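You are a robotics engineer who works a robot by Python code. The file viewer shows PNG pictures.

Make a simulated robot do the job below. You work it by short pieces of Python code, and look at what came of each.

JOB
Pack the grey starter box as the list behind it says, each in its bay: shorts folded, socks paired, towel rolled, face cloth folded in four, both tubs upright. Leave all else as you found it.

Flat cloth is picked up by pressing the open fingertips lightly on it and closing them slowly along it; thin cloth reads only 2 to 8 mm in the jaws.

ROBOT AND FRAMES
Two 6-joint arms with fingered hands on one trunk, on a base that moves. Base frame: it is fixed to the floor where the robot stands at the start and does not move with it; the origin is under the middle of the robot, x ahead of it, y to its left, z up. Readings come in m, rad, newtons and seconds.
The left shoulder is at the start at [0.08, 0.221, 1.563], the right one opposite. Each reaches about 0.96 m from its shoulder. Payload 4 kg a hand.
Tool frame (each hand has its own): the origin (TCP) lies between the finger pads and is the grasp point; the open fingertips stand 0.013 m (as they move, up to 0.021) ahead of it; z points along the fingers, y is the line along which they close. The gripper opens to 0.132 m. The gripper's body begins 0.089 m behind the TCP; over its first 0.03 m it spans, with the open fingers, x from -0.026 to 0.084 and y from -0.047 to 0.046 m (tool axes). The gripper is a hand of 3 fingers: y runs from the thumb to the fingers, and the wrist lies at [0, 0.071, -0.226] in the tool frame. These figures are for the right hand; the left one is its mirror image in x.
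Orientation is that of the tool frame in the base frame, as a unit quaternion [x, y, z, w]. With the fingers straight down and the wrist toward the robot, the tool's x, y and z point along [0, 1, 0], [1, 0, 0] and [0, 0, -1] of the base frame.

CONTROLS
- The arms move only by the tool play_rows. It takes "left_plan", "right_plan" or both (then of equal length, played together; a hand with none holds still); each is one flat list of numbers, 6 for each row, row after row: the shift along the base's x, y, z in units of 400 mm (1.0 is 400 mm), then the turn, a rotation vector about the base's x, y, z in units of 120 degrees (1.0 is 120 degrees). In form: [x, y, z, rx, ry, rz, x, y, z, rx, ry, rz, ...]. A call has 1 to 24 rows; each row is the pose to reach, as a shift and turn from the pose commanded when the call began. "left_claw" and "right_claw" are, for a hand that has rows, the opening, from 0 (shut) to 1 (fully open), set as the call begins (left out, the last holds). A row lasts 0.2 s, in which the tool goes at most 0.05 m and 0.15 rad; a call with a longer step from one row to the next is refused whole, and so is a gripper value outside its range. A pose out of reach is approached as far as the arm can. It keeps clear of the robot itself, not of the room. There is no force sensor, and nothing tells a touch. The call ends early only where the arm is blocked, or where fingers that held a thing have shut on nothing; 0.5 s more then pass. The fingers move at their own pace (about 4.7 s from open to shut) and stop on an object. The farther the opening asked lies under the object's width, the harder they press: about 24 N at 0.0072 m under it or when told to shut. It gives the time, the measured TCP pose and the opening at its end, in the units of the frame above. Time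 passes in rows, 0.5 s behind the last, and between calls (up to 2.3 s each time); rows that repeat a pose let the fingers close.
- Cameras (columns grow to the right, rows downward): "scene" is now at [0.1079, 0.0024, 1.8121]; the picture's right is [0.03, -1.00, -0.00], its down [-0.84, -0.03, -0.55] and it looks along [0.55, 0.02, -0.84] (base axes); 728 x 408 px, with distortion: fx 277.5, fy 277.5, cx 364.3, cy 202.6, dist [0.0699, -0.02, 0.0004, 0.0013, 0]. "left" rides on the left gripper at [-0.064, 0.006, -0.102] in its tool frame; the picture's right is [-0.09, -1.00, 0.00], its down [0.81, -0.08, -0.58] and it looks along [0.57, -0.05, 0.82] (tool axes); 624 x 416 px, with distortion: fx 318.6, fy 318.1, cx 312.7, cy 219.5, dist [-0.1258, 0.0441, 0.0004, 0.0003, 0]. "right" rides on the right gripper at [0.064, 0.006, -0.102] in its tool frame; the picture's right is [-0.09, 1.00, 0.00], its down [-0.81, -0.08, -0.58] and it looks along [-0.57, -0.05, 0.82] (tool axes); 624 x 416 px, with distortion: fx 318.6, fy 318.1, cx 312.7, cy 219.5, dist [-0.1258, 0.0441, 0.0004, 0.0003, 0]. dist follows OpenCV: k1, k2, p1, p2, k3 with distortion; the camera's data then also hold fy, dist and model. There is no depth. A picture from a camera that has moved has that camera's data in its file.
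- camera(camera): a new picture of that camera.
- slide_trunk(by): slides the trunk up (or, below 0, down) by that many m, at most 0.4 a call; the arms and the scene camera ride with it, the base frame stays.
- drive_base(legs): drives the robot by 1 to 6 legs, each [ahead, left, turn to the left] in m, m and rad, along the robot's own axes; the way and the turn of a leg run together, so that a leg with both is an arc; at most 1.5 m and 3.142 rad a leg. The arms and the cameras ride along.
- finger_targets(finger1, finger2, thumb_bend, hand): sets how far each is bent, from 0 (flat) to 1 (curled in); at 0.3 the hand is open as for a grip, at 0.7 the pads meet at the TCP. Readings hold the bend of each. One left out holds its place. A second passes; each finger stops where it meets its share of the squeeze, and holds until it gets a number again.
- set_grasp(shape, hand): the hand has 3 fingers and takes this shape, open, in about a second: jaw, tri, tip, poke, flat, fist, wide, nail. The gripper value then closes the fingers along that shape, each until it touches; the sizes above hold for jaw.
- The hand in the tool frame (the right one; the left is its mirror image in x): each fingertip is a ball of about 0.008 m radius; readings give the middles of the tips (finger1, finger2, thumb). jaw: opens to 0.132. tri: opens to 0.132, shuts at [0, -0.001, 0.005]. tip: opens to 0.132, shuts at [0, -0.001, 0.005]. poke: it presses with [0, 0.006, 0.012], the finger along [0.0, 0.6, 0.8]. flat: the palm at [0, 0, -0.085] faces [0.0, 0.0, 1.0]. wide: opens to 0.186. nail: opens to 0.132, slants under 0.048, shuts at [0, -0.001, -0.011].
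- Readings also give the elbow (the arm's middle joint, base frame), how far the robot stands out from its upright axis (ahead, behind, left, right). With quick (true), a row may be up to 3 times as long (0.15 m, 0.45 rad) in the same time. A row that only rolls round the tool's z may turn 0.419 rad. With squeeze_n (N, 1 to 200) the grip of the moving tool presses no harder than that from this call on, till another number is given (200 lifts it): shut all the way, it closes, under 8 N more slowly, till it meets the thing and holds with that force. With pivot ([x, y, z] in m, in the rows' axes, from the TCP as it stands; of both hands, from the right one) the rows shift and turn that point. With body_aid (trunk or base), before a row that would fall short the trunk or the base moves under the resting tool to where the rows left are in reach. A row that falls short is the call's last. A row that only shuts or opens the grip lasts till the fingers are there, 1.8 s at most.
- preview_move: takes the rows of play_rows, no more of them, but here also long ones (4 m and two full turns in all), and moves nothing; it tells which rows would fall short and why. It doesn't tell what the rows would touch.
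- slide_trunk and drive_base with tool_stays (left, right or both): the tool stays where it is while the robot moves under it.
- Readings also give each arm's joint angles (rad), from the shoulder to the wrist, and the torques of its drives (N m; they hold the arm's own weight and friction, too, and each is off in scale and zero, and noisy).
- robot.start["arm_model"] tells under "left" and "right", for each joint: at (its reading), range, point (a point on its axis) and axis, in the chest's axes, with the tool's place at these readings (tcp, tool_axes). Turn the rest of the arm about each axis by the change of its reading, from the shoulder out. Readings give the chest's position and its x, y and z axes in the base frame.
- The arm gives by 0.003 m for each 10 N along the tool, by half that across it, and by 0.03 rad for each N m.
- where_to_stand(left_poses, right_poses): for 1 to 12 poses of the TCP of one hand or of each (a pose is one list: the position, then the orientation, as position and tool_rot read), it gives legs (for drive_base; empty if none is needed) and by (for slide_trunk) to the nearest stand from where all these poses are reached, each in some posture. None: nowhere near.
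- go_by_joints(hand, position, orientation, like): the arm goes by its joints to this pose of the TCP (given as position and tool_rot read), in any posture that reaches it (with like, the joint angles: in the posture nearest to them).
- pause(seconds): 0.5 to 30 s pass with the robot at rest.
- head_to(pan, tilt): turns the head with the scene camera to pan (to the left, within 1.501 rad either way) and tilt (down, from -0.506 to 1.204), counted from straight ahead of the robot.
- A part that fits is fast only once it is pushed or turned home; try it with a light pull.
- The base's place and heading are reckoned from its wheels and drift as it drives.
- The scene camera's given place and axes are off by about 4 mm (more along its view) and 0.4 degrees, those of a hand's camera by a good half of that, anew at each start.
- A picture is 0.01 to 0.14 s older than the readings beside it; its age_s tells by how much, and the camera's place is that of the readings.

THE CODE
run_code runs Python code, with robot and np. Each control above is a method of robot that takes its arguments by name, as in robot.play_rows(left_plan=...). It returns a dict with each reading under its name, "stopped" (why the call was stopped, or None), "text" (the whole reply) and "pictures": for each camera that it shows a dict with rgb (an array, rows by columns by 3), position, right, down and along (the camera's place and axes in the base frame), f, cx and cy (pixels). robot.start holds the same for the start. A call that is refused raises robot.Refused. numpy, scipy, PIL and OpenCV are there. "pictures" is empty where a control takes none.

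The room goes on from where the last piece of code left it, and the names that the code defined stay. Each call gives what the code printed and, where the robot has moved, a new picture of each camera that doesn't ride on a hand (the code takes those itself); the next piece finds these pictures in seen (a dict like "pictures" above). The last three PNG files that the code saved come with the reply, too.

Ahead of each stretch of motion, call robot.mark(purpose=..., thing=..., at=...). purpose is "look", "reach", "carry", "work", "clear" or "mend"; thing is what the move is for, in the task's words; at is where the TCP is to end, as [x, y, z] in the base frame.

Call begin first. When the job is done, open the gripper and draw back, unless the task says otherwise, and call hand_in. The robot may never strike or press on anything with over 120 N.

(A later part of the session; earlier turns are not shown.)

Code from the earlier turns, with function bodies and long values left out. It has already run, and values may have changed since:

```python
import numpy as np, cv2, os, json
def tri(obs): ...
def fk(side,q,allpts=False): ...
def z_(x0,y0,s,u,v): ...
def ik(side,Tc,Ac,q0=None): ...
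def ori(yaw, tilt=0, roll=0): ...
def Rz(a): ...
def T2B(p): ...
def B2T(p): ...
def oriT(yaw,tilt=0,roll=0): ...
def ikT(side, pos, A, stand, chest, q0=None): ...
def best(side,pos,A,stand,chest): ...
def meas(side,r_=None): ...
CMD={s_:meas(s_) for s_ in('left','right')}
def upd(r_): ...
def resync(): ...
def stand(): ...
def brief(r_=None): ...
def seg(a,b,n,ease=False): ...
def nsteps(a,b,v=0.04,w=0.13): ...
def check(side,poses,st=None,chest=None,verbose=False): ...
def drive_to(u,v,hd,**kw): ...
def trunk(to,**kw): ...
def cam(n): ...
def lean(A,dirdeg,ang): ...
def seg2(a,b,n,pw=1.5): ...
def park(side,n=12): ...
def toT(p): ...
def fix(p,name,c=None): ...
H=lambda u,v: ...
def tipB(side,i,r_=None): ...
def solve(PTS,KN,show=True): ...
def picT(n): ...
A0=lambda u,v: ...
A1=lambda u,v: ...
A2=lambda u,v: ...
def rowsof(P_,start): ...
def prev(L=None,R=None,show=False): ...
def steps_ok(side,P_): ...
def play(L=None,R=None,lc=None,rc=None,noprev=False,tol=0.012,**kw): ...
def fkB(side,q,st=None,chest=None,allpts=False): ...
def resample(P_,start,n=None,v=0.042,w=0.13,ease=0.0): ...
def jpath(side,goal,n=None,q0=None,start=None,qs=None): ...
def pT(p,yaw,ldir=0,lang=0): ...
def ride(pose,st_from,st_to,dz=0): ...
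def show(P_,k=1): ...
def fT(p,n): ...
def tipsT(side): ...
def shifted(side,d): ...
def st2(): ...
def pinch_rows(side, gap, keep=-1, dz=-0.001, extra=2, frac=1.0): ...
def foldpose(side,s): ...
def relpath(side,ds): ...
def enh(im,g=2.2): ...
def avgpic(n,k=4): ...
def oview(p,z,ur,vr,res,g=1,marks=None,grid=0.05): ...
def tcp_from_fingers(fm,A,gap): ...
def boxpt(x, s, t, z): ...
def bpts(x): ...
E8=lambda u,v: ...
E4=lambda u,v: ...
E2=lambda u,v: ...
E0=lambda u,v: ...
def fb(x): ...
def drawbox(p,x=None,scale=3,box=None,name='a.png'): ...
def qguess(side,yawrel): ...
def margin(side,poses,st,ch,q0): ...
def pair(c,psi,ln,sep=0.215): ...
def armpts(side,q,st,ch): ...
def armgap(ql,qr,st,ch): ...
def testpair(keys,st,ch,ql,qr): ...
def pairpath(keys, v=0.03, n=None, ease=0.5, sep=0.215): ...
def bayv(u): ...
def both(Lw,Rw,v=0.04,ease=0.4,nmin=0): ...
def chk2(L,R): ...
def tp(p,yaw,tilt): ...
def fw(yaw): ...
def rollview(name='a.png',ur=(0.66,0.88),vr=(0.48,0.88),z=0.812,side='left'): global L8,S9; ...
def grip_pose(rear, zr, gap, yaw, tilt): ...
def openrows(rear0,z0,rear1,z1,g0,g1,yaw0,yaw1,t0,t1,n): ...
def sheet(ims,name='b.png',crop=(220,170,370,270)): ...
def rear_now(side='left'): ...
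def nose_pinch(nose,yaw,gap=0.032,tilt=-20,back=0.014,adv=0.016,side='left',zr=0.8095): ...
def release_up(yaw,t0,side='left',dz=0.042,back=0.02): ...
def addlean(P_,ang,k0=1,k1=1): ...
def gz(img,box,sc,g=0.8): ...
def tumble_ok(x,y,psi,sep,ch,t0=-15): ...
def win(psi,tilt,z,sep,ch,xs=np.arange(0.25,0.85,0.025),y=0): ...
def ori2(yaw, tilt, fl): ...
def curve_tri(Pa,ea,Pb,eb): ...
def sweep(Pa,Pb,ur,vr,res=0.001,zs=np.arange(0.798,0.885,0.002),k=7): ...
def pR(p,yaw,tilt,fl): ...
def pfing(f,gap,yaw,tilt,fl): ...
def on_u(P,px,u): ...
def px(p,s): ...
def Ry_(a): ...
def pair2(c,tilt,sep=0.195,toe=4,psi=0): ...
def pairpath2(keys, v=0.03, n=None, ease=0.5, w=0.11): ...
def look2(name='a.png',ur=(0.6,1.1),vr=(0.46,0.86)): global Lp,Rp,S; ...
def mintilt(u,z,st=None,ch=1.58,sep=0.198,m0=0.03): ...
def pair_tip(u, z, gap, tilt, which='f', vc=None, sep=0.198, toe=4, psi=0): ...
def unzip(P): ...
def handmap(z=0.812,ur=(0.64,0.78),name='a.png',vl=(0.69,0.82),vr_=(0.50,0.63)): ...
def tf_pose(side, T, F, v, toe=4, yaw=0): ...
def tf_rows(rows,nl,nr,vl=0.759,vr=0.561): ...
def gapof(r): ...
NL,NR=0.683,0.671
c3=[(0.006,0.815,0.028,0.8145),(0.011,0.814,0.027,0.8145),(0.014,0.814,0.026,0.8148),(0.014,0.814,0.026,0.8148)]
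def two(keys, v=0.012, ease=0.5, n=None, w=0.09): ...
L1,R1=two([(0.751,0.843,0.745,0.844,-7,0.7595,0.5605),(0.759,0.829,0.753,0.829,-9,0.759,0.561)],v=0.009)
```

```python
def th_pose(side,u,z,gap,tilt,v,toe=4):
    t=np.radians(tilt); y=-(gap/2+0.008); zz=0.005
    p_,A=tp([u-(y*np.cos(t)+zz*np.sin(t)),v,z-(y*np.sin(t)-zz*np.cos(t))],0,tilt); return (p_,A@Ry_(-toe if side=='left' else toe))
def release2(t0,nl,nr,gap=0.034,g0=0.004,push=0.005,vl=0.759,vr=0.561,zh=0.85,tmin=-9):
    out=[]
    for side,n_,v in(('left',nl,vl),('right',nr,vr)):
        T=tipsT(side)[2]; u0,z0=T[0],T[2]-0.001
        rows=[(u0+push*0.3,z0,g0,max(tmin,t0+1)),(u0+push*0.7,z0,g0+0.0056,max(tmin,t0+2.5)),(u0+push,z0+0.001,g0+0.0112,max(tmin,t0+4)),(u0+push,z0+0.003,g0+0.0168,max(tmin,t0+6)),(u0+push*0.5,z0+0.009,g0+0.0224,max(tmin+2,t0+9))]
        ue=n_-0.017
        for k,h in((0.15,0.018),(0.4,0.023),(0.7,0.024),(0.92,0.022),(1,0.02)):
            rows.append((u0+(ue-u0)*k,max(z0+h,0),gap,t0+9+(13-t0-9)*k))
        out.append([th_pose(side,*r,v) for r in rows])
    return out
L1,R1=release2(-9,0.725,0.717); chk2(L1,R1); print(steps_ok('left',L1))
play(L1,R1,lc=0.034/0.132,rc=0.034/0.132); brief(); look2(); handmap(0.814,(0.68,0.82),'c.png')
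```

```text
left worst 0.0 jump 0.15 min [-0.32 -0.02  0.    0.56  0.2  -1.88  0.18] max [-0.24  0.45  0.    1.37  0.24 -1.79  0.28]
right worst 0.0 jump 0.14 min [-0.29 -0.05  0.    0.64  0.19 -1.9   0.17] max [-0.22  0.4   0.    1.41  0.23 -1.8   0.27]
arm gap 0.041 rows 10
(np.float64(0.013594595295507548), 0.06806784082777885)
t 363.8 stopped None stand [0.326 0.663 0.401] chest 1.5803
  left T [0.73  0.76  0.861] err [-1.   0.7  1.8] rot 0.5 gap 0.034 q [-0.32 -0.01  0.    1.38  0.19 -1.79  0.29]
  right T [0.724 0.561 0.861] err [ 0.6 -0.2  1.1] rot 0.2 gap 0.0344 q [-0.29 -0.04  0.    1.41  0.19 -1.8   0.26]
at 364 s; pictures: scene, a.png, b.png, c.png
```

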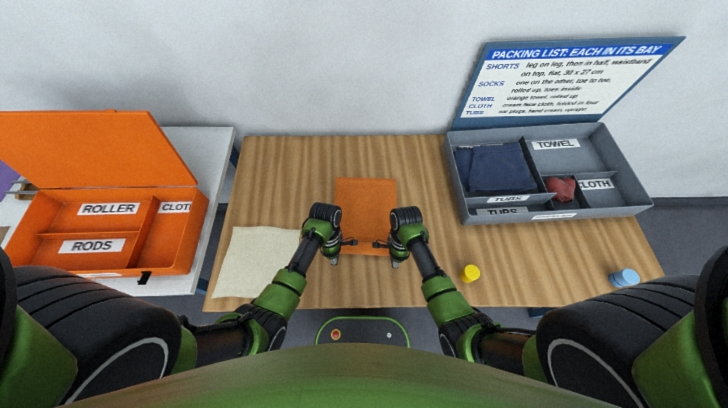

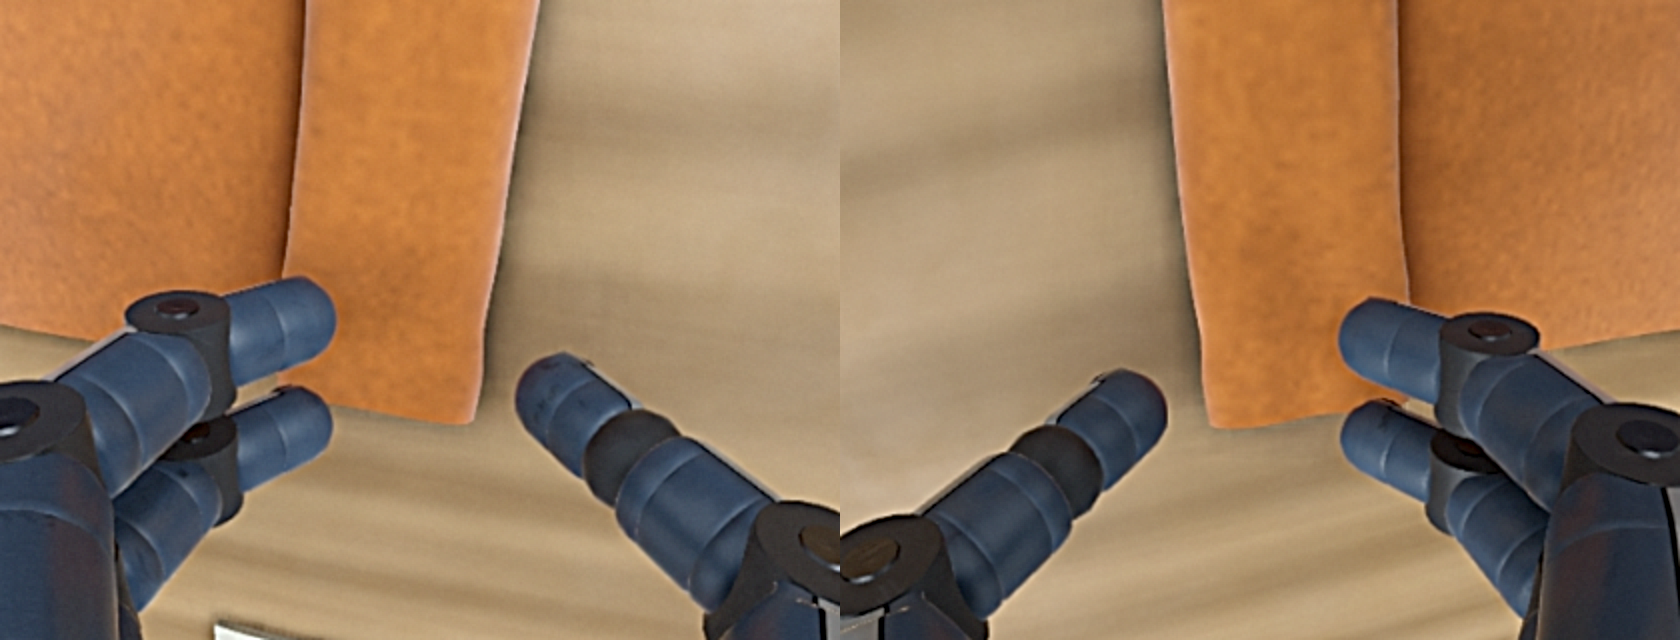

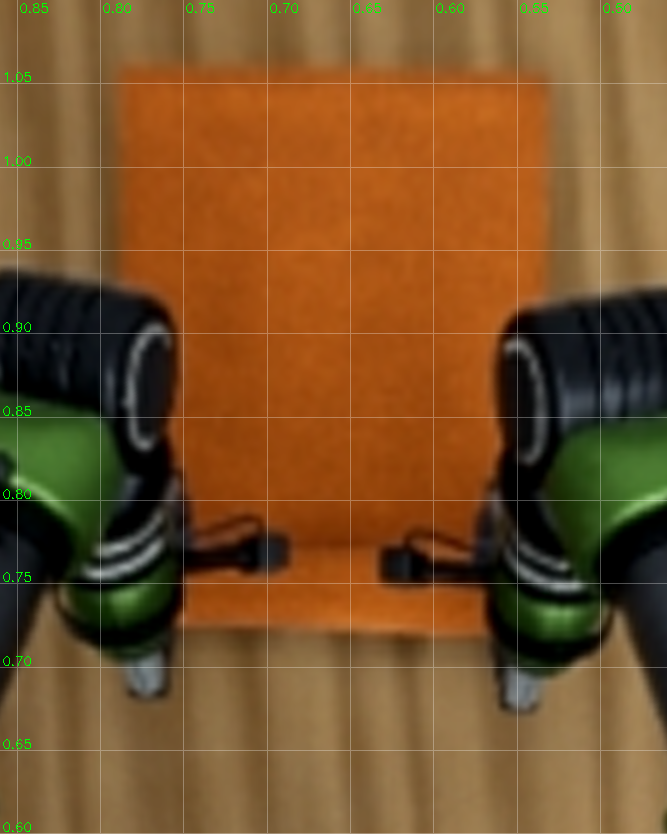

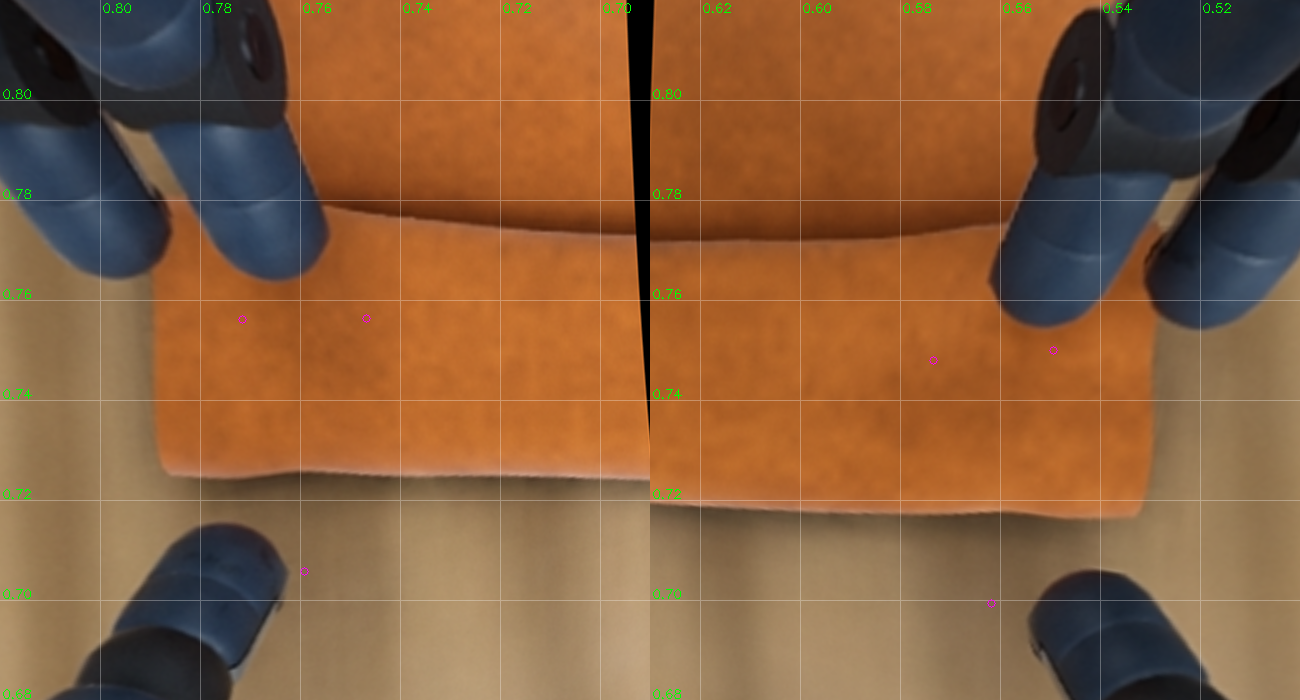

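```python
def grab(NL,NR,zf,df=0.034,vl=0.759,vr=0.561,tmin=-8):
    app=[(-0.017,0.83,df-0.002,zf+0.025),(-0.014,0.814,df,zf+0.007),(-0.013,0.8075,df,zf)]
    La,Ra=tf_rows(app,NL,NR,vl,vr); La=resample(La,CMD['left'],n=5,v=0.014,ease=0.5); Ra=resample(Ra,CMD['right'],n=len(La),v=0.014,ease=0.5)
    g0=gapof(app[-1]); n=int(np.ceil(g0/0.0056)); rows=[]
    for i in range(1,n+1):
        d=max(g0-0.0056*i,0)+0.016                       # tip distance
        fu=df-0.005*i/n; tu=fu-d; lift=np.clip((tu+0.007)/0.009,0,1)
        tz=0.8075+lift*(zf+0.001-0.8075); rows.append((fu-np.sqrt(d*d-(zf-tz)**2),tz,fu,zf))
    rows+=[rows[-1]]*2
    Lb,Rb=tf_rows(rows,NL,NR,vl,vr); return La,Ra,g0,Lb,Rb,rows
La,Ra,g0,Lb,Rb,rows=grab(0.7255,0.718,0.816); print(np.round(rows,4),g0); chk2(La+Lb,Ra+Rb); print(steps_ok('left',La+Lb))
play(La,Ra,lc=g0/0.132,rc=g0/0.132); print(tipsT('left'))
play(Lb,Rb,lc=0,rc=0); print(tipsT('left'),tipsT('right')); brief(); look2()
```

```text
[[-0.008  0.807  0.033  0.816]
 [-0.004  0.81   0.032  0.816]
 [ 0.001  0.816  0.032  0.816]
 [ 0.005  0.817  0.031  0.816]
 [ 0.01   0.817  0.03   0.816]
 [ 0.013  0.817  0.029  0.816]
 [ 0.013  0.817  0.029  0.816]
 [ 0.013  0.817  0.029  0.816]] 0.03176243293635699
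left worst 0.0 jump 0.16 min [-0.32 -0.01  0.    0.78  0.2  -1.82  0.2 ] max [-0.26  0.31  0.    1.35  0.24 -1.67  0.28]
right worst 0.0 jump 0.15 min [-0.29 -0.05  0.    0.85  0.19 -1.84  0.2 ] max [-0.24  0.26  0.    1.39  0.23 -1.68  0.27]
arm gap 0.041 rows 13
(np.float64(0.010809162261582909), 0.13552025838329124)
[array([0.758, 0.747, 0.82 ]), array([0.758, 0.771, 0.818]), array([0.709, 0.76 , 0.811])]
[array([0.752, 0.748, 0.818]), array([0.753, 0.771, 0.817]), array([0.738, 0.759, 0.821])] [array([0.747, 0.574, 0.819]), array([0.747, 0.549, 0.817]), array([0.732, 0.561, 0.819])]
t 367.7 stopped None stand [0.326 0.663 0.401] chest 1.5803
  left T [0.746 0.759 0.824] err [-1.1  0.5  2.5] rot 0.3 gap 0.0 q [-0.26  0.3   0.    0.8   0.23 -1.82  0.2 ]
  right T [0.74  0.561 0.824] err [1.  0.  1.9] rot 0.6 gap 0.0 q [-0.23  0.26  0.    0.86  0.22 -1.84  0.19]
at 368 s; pictures: scene, a.png, b.png
```

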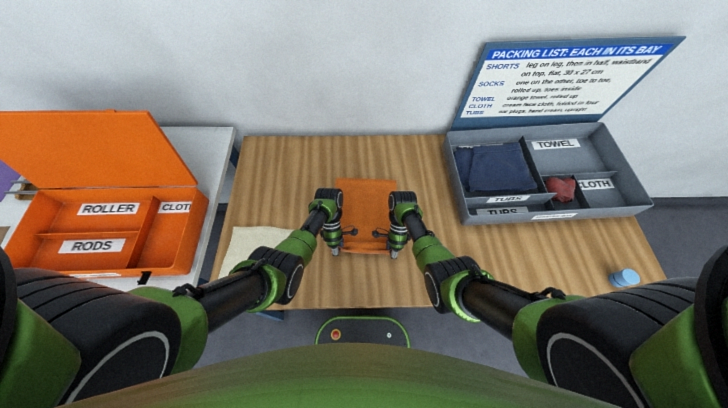

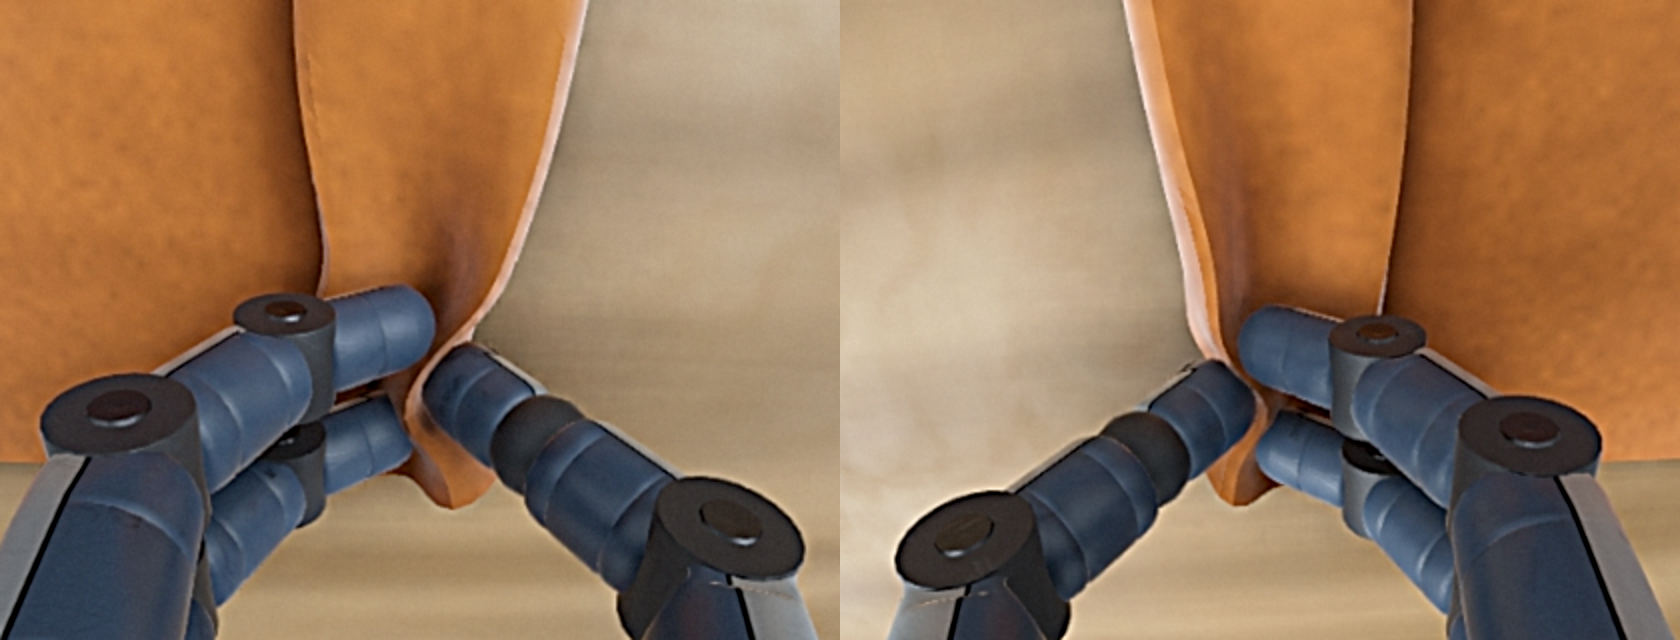

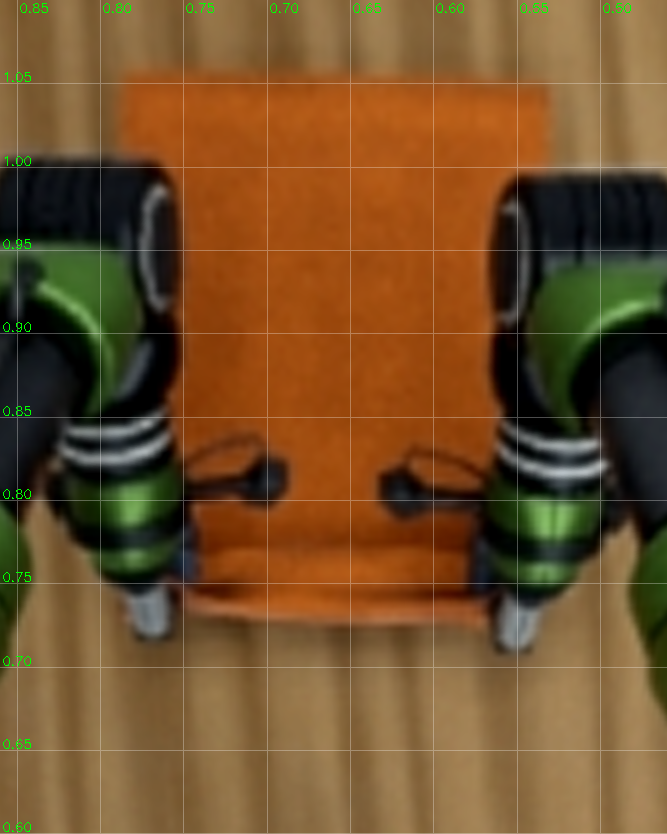

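```python
L1,R1=two([(0.751,0.84,0.746,0.84,0,0.7595,0.5605),(0.766,0.853,0.763,0.854,-2,0.76,0.56),(0.786,0.851,0.784,0.852,-5,0.76,0.56),(0.799,0.835,0.798,0.835,-3,0.759,0.561)],v=0.012)
chk2(L1,R1); play(L1,R1); brief(); look2()
```

```text
left worst 0.0 jump 0.12 min [-0.27  0.23  0.    0.49  0.21 -1.92  0.16] max [-0.24  0.51  0.    0.98  0.23 -1.73  0.23]
right worst 0.0 jump 0.12 min [-0.24  0.2   0.    0.56  0.2  -1.93  0.15] max [-0.21  0.47  0.    1.02  0.23 -1.76  0.22]
arm gap 0.041 rows 10
t 370.3 stopped None stand [0.326 0.663 0.401] chest 1.5803
  left T [0.799 0.759 0.836] err [-0.1  0.5  1.2] rot 0.3 gap 0.0 q [-0.24  0.51  0.    0.51  0.21 -1.74  0.17]
  right T [0.799 0.561 0.836] err [0.7 0.3 0.8] rot 0.3 gap 0.0 q [-0.2   0.47  0.    0.57  0.2  -1.77  0.15]
at 370 s; pictures: scene, a.png, b.png
```

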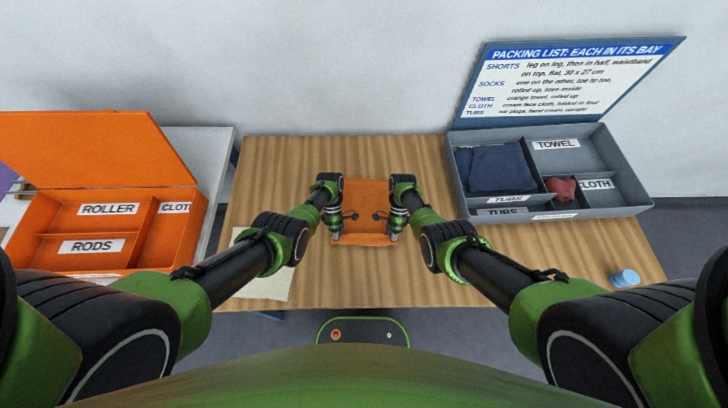

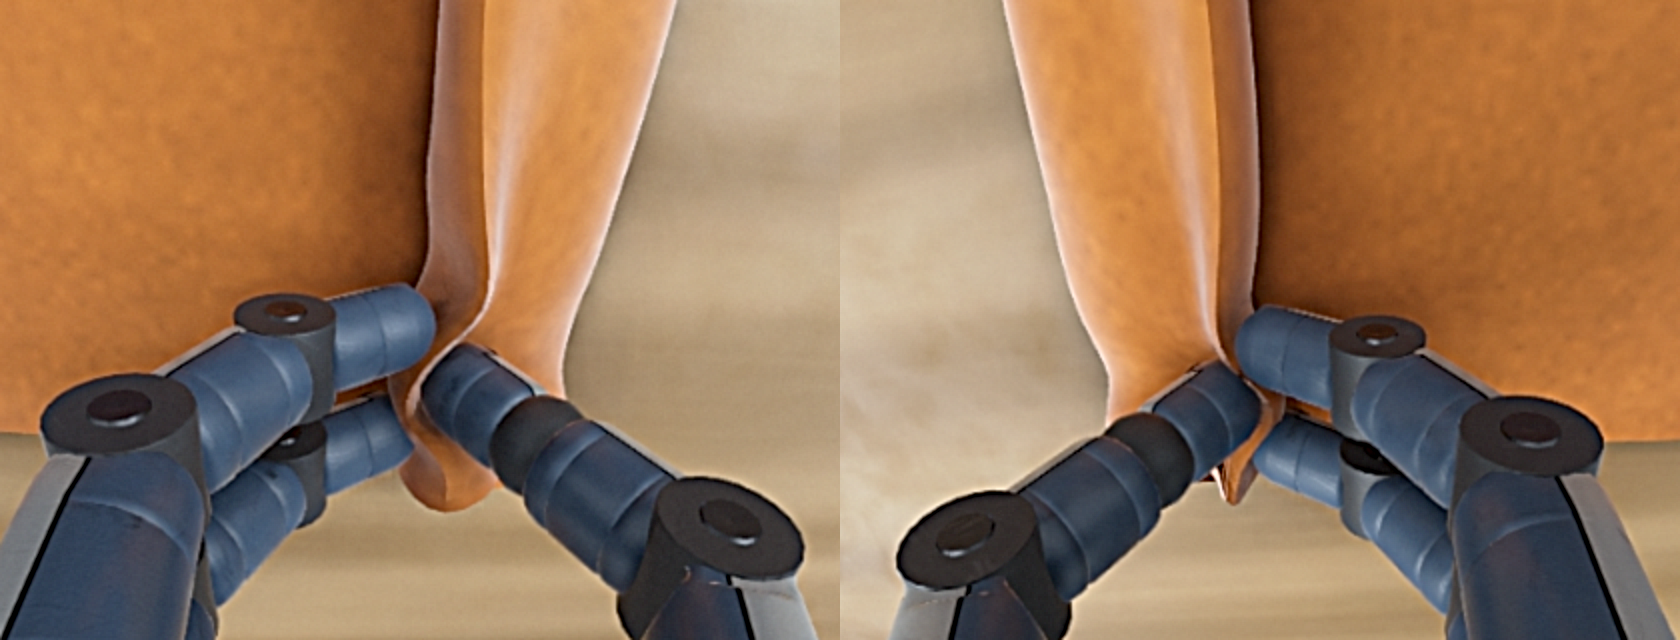

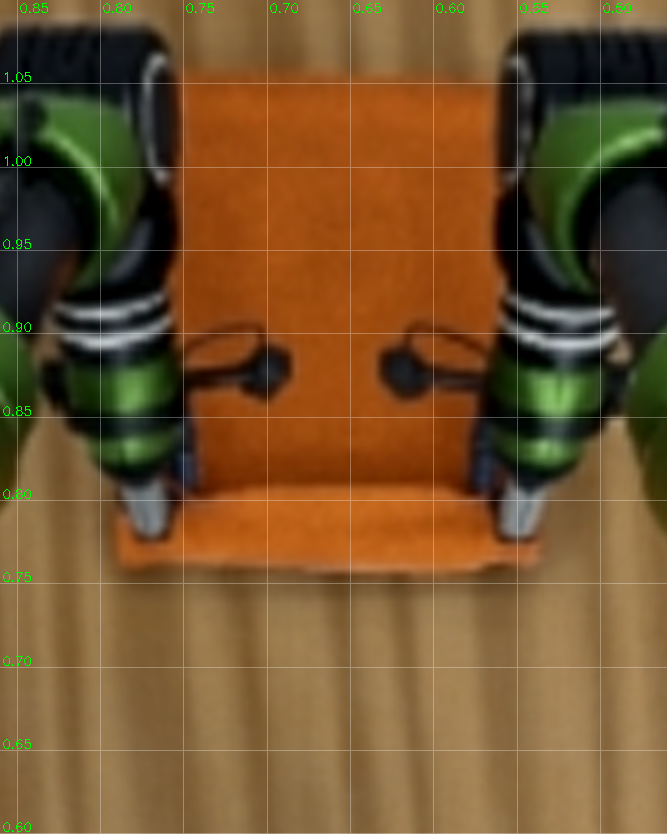

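```python
L1,R1=release2(-3,0.761,0.759,push=0.002,tmin=-3,gap=0.036); chk2(L1,R1); print(steps_ok('left',L1))
play(L1,R1,lc=0.036/0.132,rc=0.036/0.132); brief(); look2(); handmap(0.816,(0.72,0.86),'c.png')
st=(0.495,0.66,0); print([(round(u-0.495,2),mintilt(u,0.822,st)) for u in (0.755,0.775,0.8)])
```

```text
left worst 0.0 jump 0.14 min [-0.29  0.08  0.    0.55  0.18 -1.83  0.16] max [-0.24  0.49  0.    1.27  0.21 -1.74  0.25]
right worst 0.0 jump 0.13 min [-0.26  0.06  0.    0.58  0.18 -1.83  0.16] max [-0.21  0.46  0.    1.29  0.2  -1.76  0.24]
arm gap 0.041 rows 10
(np.float64(0.014520338123684444), 0.05235987755982989)
t 372.7 stopped None stand [0.326 0.663 0.401] chest 1.5803
  left T [0.767 0.759 0.864] err [-1.   0.5  1.1] rot 0.2 gap 0.0378 q [-0.29  0.08  0.    1.27  0.18 -1.79  0.26]
  right T [0.766 0.561 0.862] err [ 0.2 -0.4  0.5] rot 0.2 gap 0.037 q [-0.26  0.06  0.    1.29  0.18 -1.79  0.23]
[(0.26, -10), (0.28, -9), (0.31, -9)]
at 373 s; pictures: scene, a.png, b.png, c.png
```

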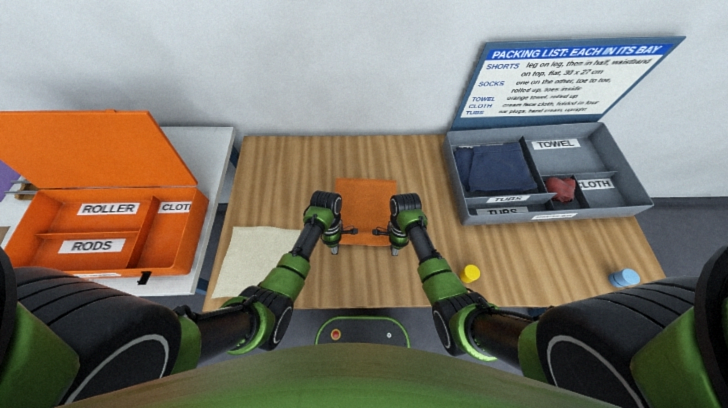

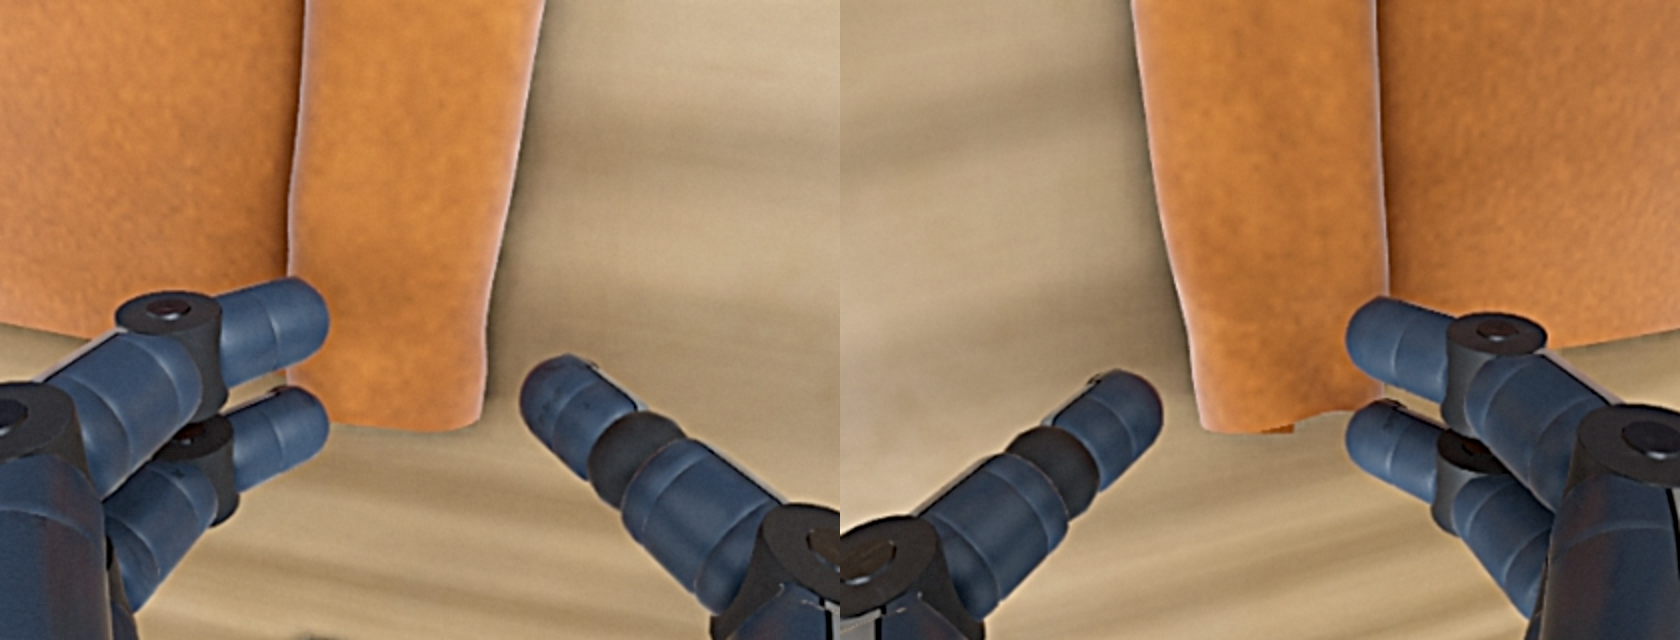

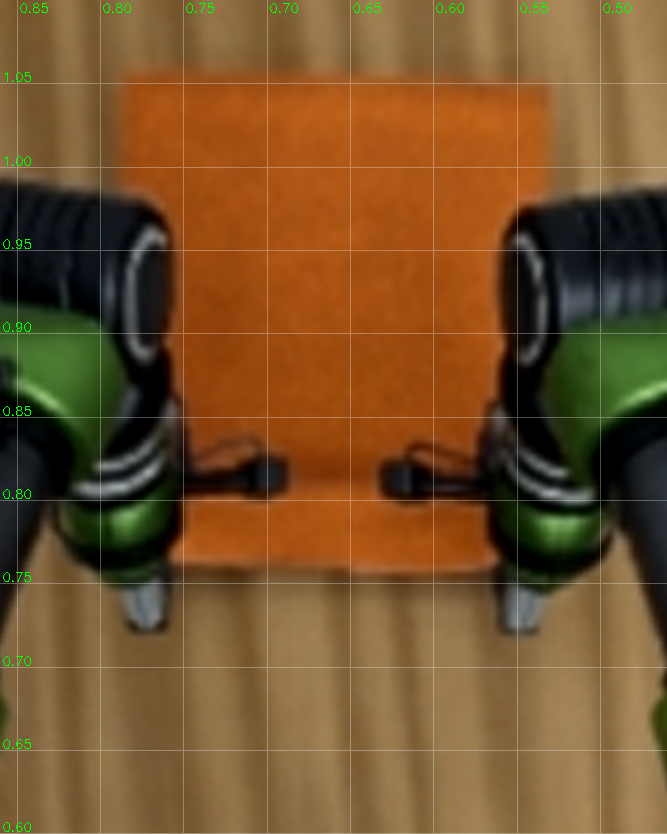

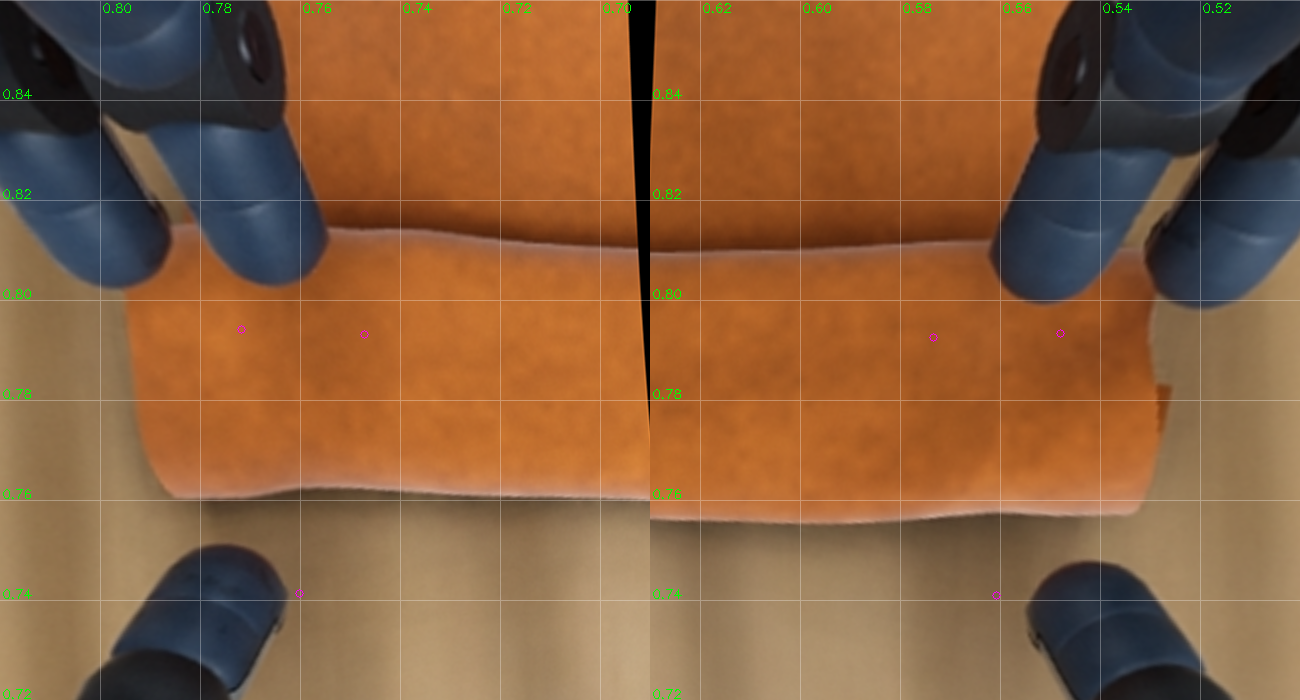

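```python
r=drive_to(0.495,0.661,0.3,tool_stays='both'); print(r['stopped']); cam('left'); resync(); brief(); look2(); handmap(0.816,(0.72,0.86),'c.png')
```

```text
None
t 376.9 stopped None stand [0.493 0.66  0.344] chest 1.5803
  left T [0.766 0.759 0.864] err [0. 0. 0.] rot 0.0 gap 0.0378 q [-0.48 -0.34  0.    1.68  0.26 -1.74  0.44]
  right T [0.765 0.56  0.862] err [0. 0. 0.] rot 0.0 gap 0.037 q [-0.46 -0.35  0.    1.68  0.26 -1.73  0.43]
at 377 s; pictures: scene, a.png, b.png, c.png
```

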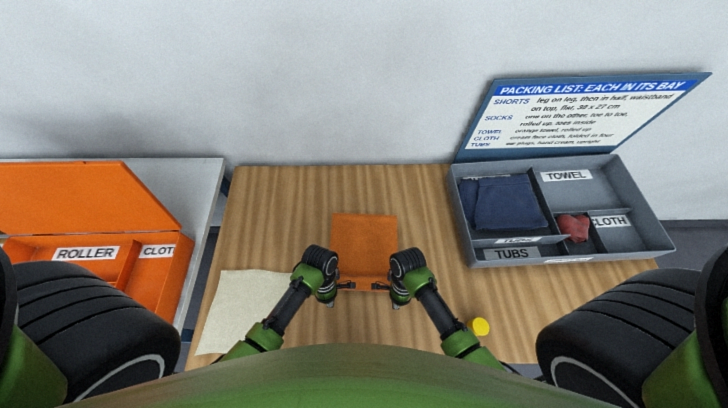

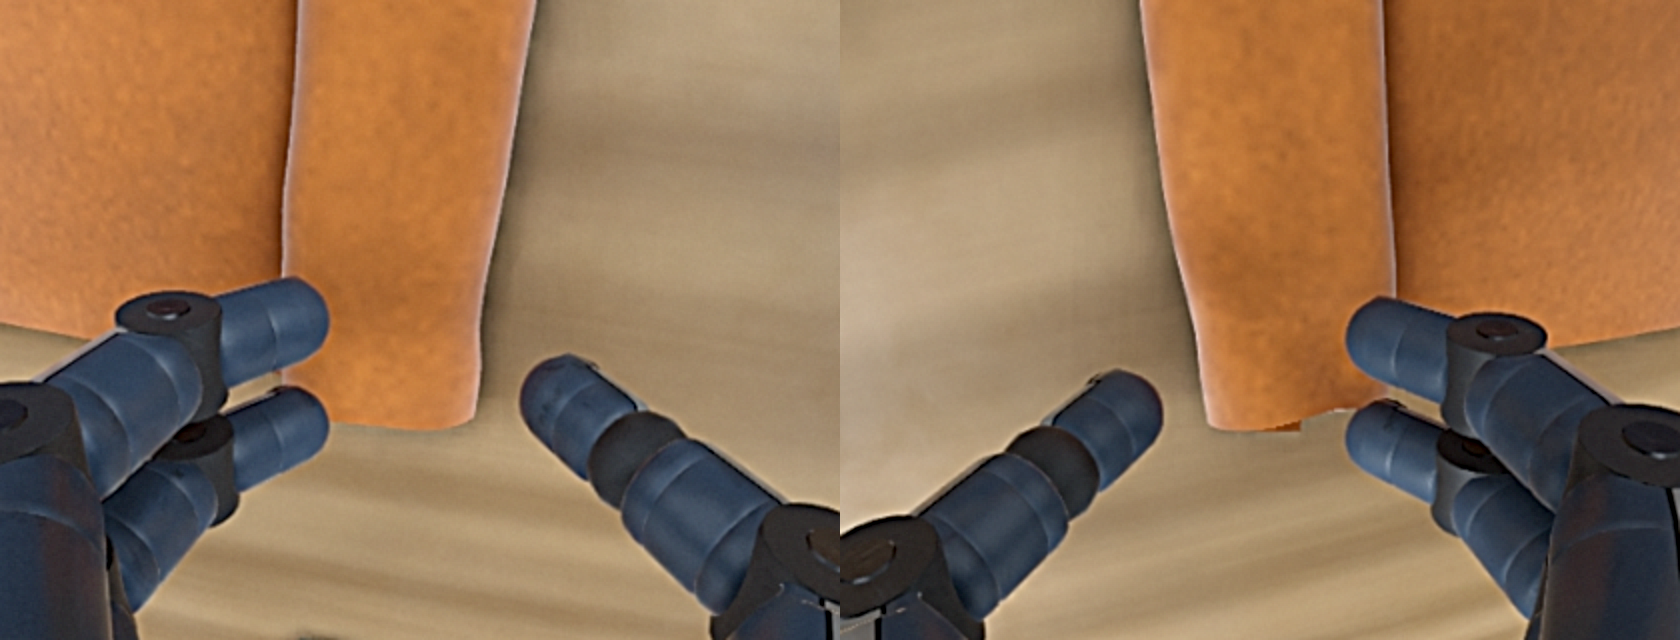

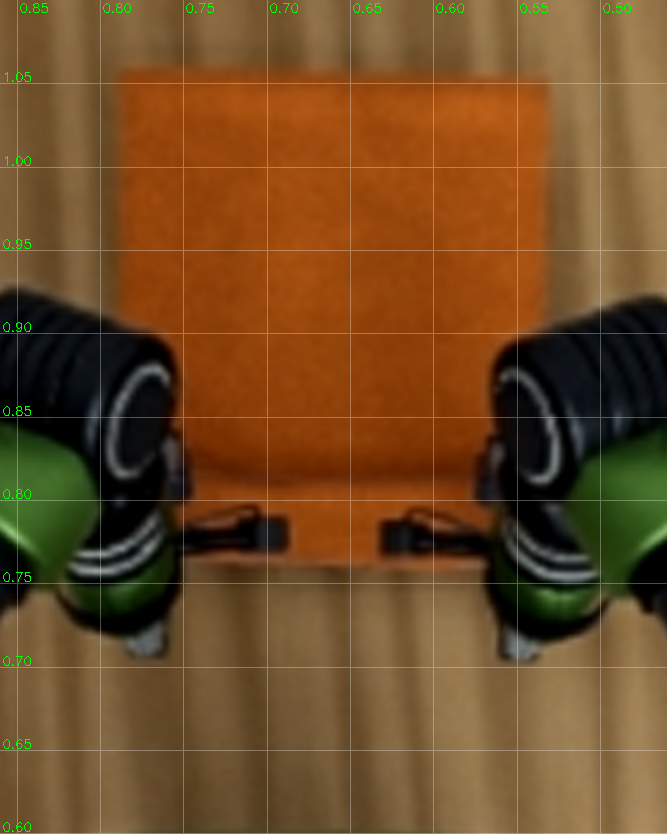

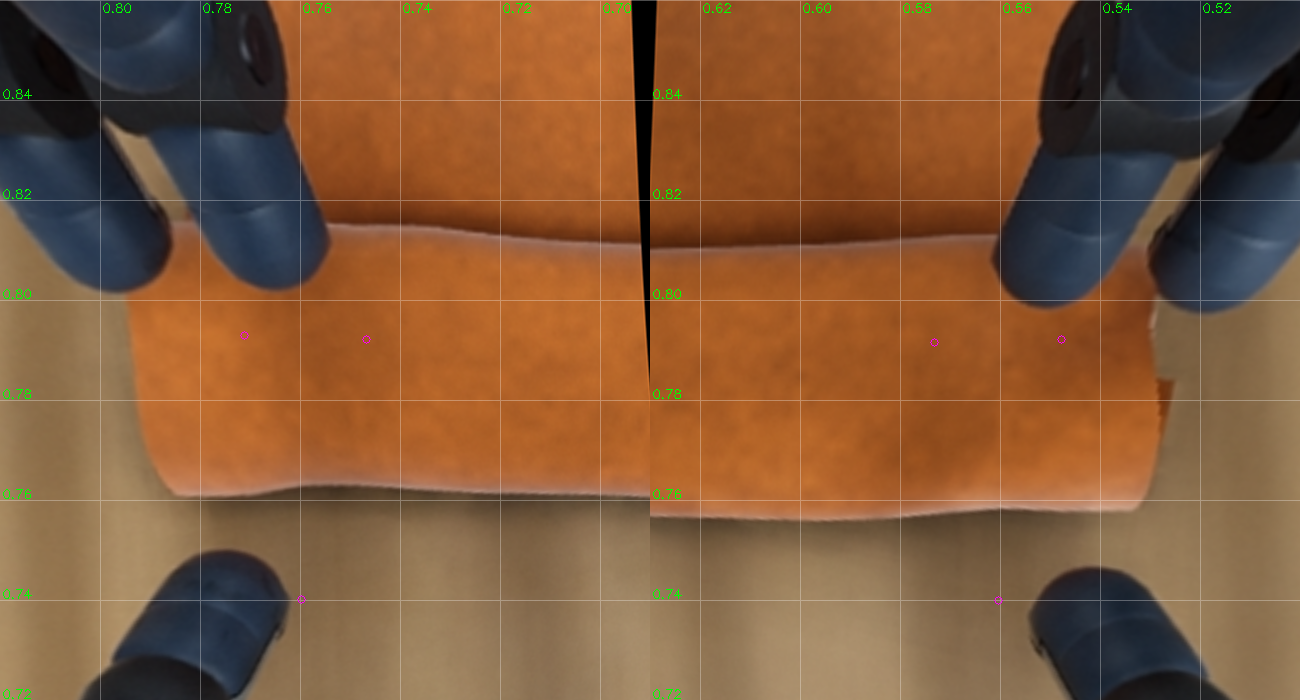

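```python
La,Ra,g0,Lb,Rb,rows=grab(0.7625,0.758,0.818,df=0.035); chk2(La+Lb,Ra+Rb); print(steps_ok('left',La+Lb),steps_ok('right',Ra+Rb))
play(La,Ra,lc=g0/0.132,rc=g0/0.132)
play(Lb,Rb,lc=0,rc=0); print(tipsT('left'),tipsT('right')); brief(); look2()
```

```text
left worst 0.0 jump 0.16 min [-0.49 -0.34  0.    1.29  0.25 -1.91  0.32] max [-0.36 -0.09  0.    1.66  0.31 -1.6   0.44]
right worst 0.0 jump 0.16 min [-0.48 -0.35  0.    1.31  0.25 -1.91  0.33] max [-0.35 -0.1   0.    1.67  0.31 -1.6   0.43]
arm gap 0.041 rows 13
(np.float64(0.011888407090821966), 0.15568321619716918) (np.float64(0.011310956538596132), 0.15568321619716918)
Traceback (most recent call last):
  File "code173", line 3, in <module>
    play(Lb,Rb,lc=0,rc=0); print(tipsT('left'),tipsT('right')); brief(); look2()
    ~~~~^^^^^^^^^^^^^^^^^
  File "code16", line 24, in play
    assert m<0.0499*k and w<0.1499*k,(s_,m,w)
           ^^^^^^^^^^^^^^^^^^^^^^^^^
AssertionError: ('left', np.float64(0.003984925900567426), 0.15568321619716918)
at 378 s; pictures: scene
```

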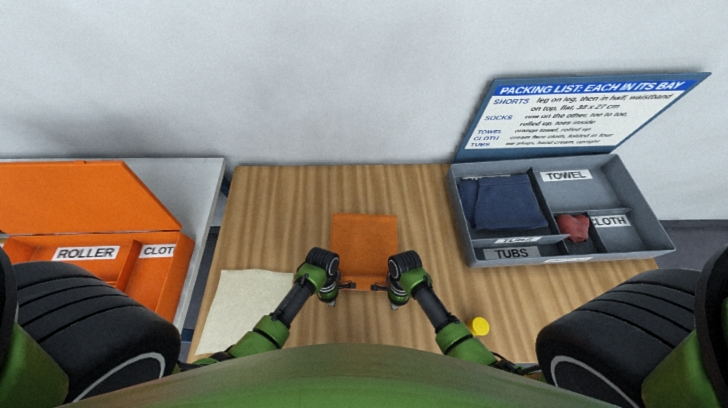

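```python
def grab(NL,NR,zf,df=0.034,vl=0.759,vr=0.561,dz=0.0,gend=0.0):
    app=[(-0.017,0.83,df-0.002,zf+0.025),(-0.014,0.814,df,zf+0.007),(-0.013,0.8075,df,zf)]
    La,Ra=tf_rows(app,NL,NR,vl,vr); La=resample(La,CMD['left'],n=5,v=0.014,ease=0.5); Ra=resample(Ra,CMD['right'],n=len(La),v=0.014,ease=0.5)
    g0=gapof(app[-1]); n=int(np.ceil((g0-gend)/0.0056)); rows=[]
    for i in range(1,n+1):
        d=max(g0-0.0056*i,gend)+0.016
        fu=df-0.005*i/n; tu=fu-d; lift=np.clip((tu+0.007)/0.015,0,1)
        tz=0.8075+lift*(zf+dz-0.8075); rows.append((fu-np.sqrt(d*d-(zf-tz)**2),tz,fu,zf))
    rows+=[rows[-1]]*2
    Lb,Rb=tf_rows(rows,NL,NR,vl,vr); return La,Ra,g0,Lb,Rb,rows
_,_,g0,Lb,Rb,rows=grab(0.7625,0.758,0.818,df=0.035); print(steps_ok('left',Lb))
play(Lb,Rb,lc=0,rc=0); print(tipsT('left'),tipsT('right')); brief(); look2()
```

```text
(np.float64(0.002843785572947236), 0.09001428865872807)
[array([0.793, 0.746, 0.821]), array([0.795, 0.769, 0.819]), array([0.774, 0.758, 0.82 ])] [array([0.789, 0.573, 0.82 ]), array([0.79 , 0.55 , 0.819]), array([0.771, 0.562, 0.821])]
t 380.7 stopped None stand [0.493 0.66  0.344] chest 1.5803
  left T [0.786 0.758 0.826] err [ 1.8 -0.8  2.3] rot 0.5 gap 0.0 q [-0.37 -0.12  0.    1.34  0.29 -1.86  0.33]
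  right T [0.78  0.562 0.825] err [0.4 0.9 1.2] rot 0.3 gap 0.0017 q [-0.36 -0.14  0.    1.36  0.3  -1.85  0.33]
at 382 s; pictures: scene, a.png, b.png
```

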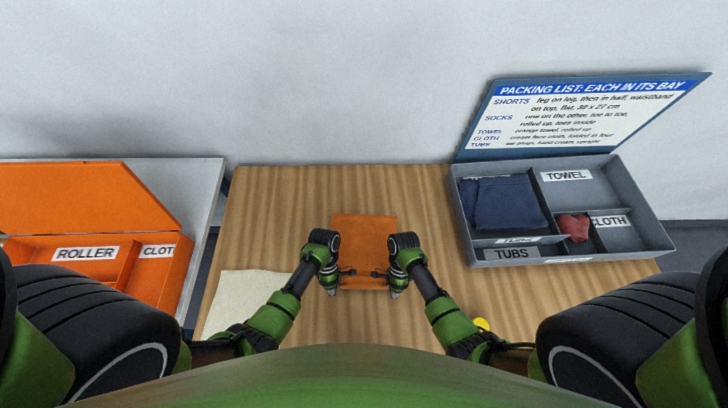

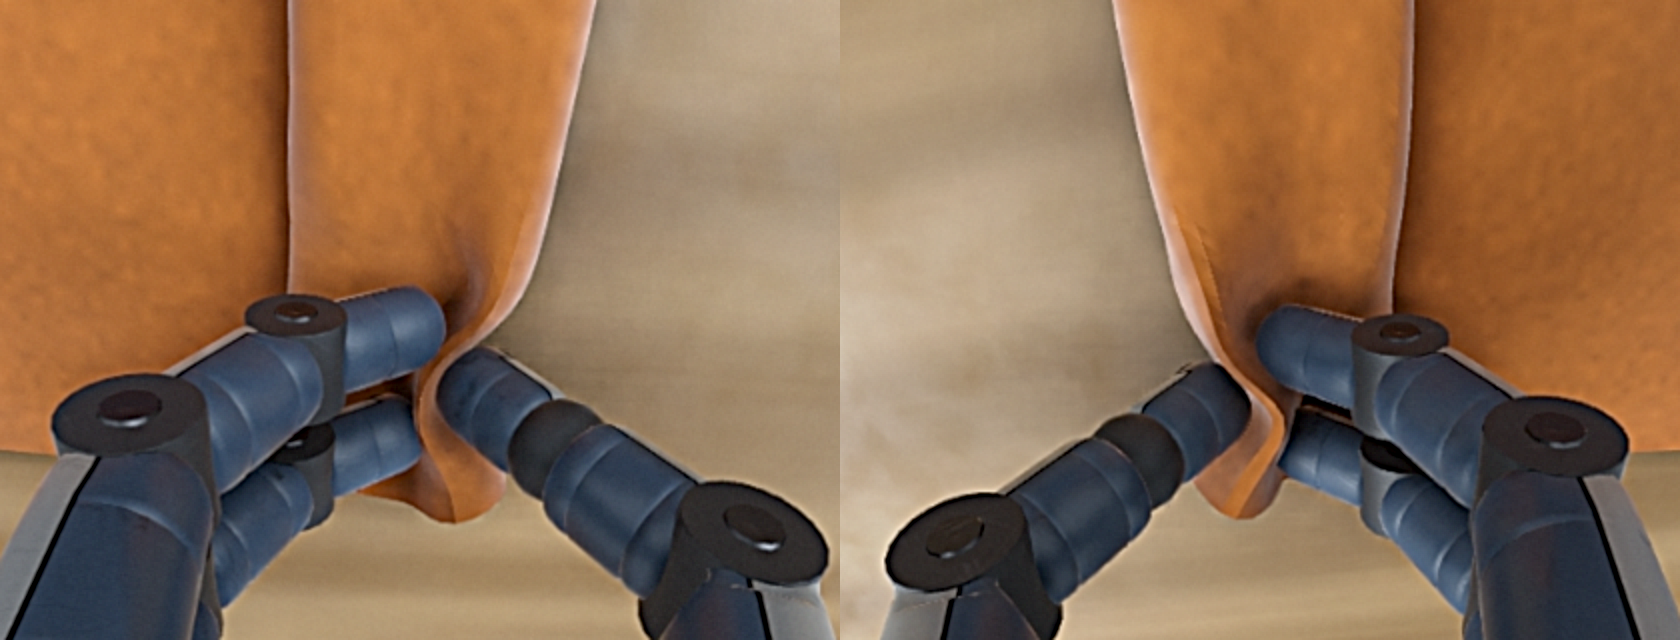

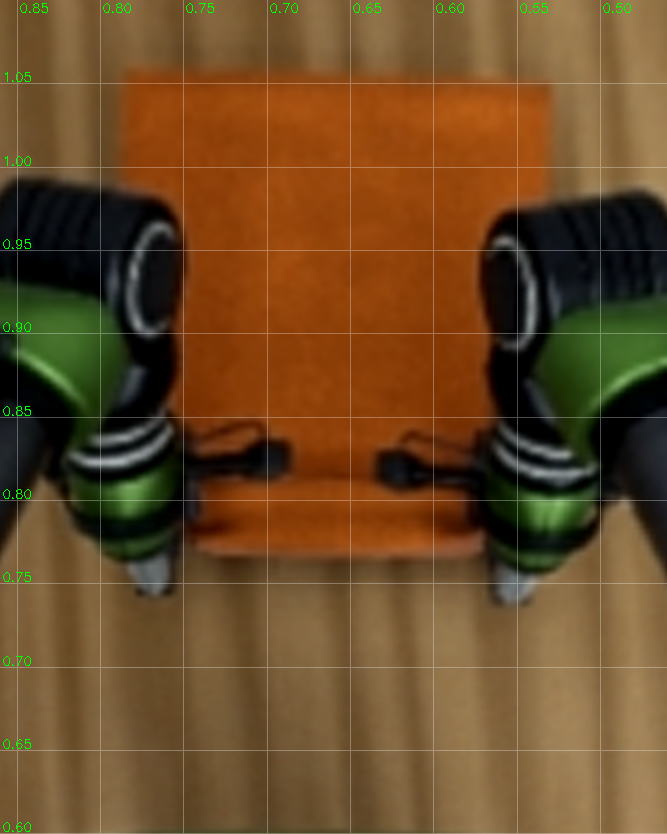

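```python
def tumble(hl,hr,zt=0.855,land=0.028,zl=0.836,tl=(3,3,1,-4),vl=0.759,vr=0.561):
    pl,pr=B2T(CMD['left'][0]),B2T(CMD['right'][0])
    return two([(pl[0]+0.005,(pl[2]+zt)/2+0.002,pr[0]+0.005,(pr[2]+zt)/2+0.002,tl[0],vl+0.0005,vr-0.0005),(hl-0.006,zt,hr-0.006,zt,tl[1],vl+0.001,vr-0.001),(hl+land*0.53,zt-0.002,hr+land*0.53,zt-0.002,tl[2],vl+0.001,vr-0.001),(hl+land,zl,hr+land,zl,tl[3],vl,vr)],v=0.012)
L1,R1=tumble(0.815,0.8135); chk2(L1,R1); play(L1,R1); brief(); look2()
import shutil; shutil.copy('a.png','d.png')
```

```text
left worst 0.0 jump 0.08 min [-0.38 -0.17  0.    1.17  0.27 -1.95  0.28] max [-0.3   0.06  0.    1.46  0.29 -1.86  0.35]
right worst 0.0 jump 0.08 min [-0.37 -0.18  0.    1.18  0.27 -1.95  0.28] max [-0.29  0.04  0.    1.47  0.3  -1.86  0.35]
arm gap 0.041 rows 10
t 385.6 stopped None stand [0.493 0.66  0.344] chest 1.5803
  left T [0.844 0.759 0.835] err [ 1.2 -0.2 -1. ] rot 0.3 gap 0.0004 q [-0.3   0.07  0.    1.15  0.28 -1.94  0.27]
  right T [0.842 0.561 0.835] err [ 0.9  0.1 -0.8] rot 0.1 gap 0.0019 q [-0.28  0.05  0.    1.17  0.27 -1.94  0.27]
at 386 s; pictures: scene, a.png, b.png, d.png
```

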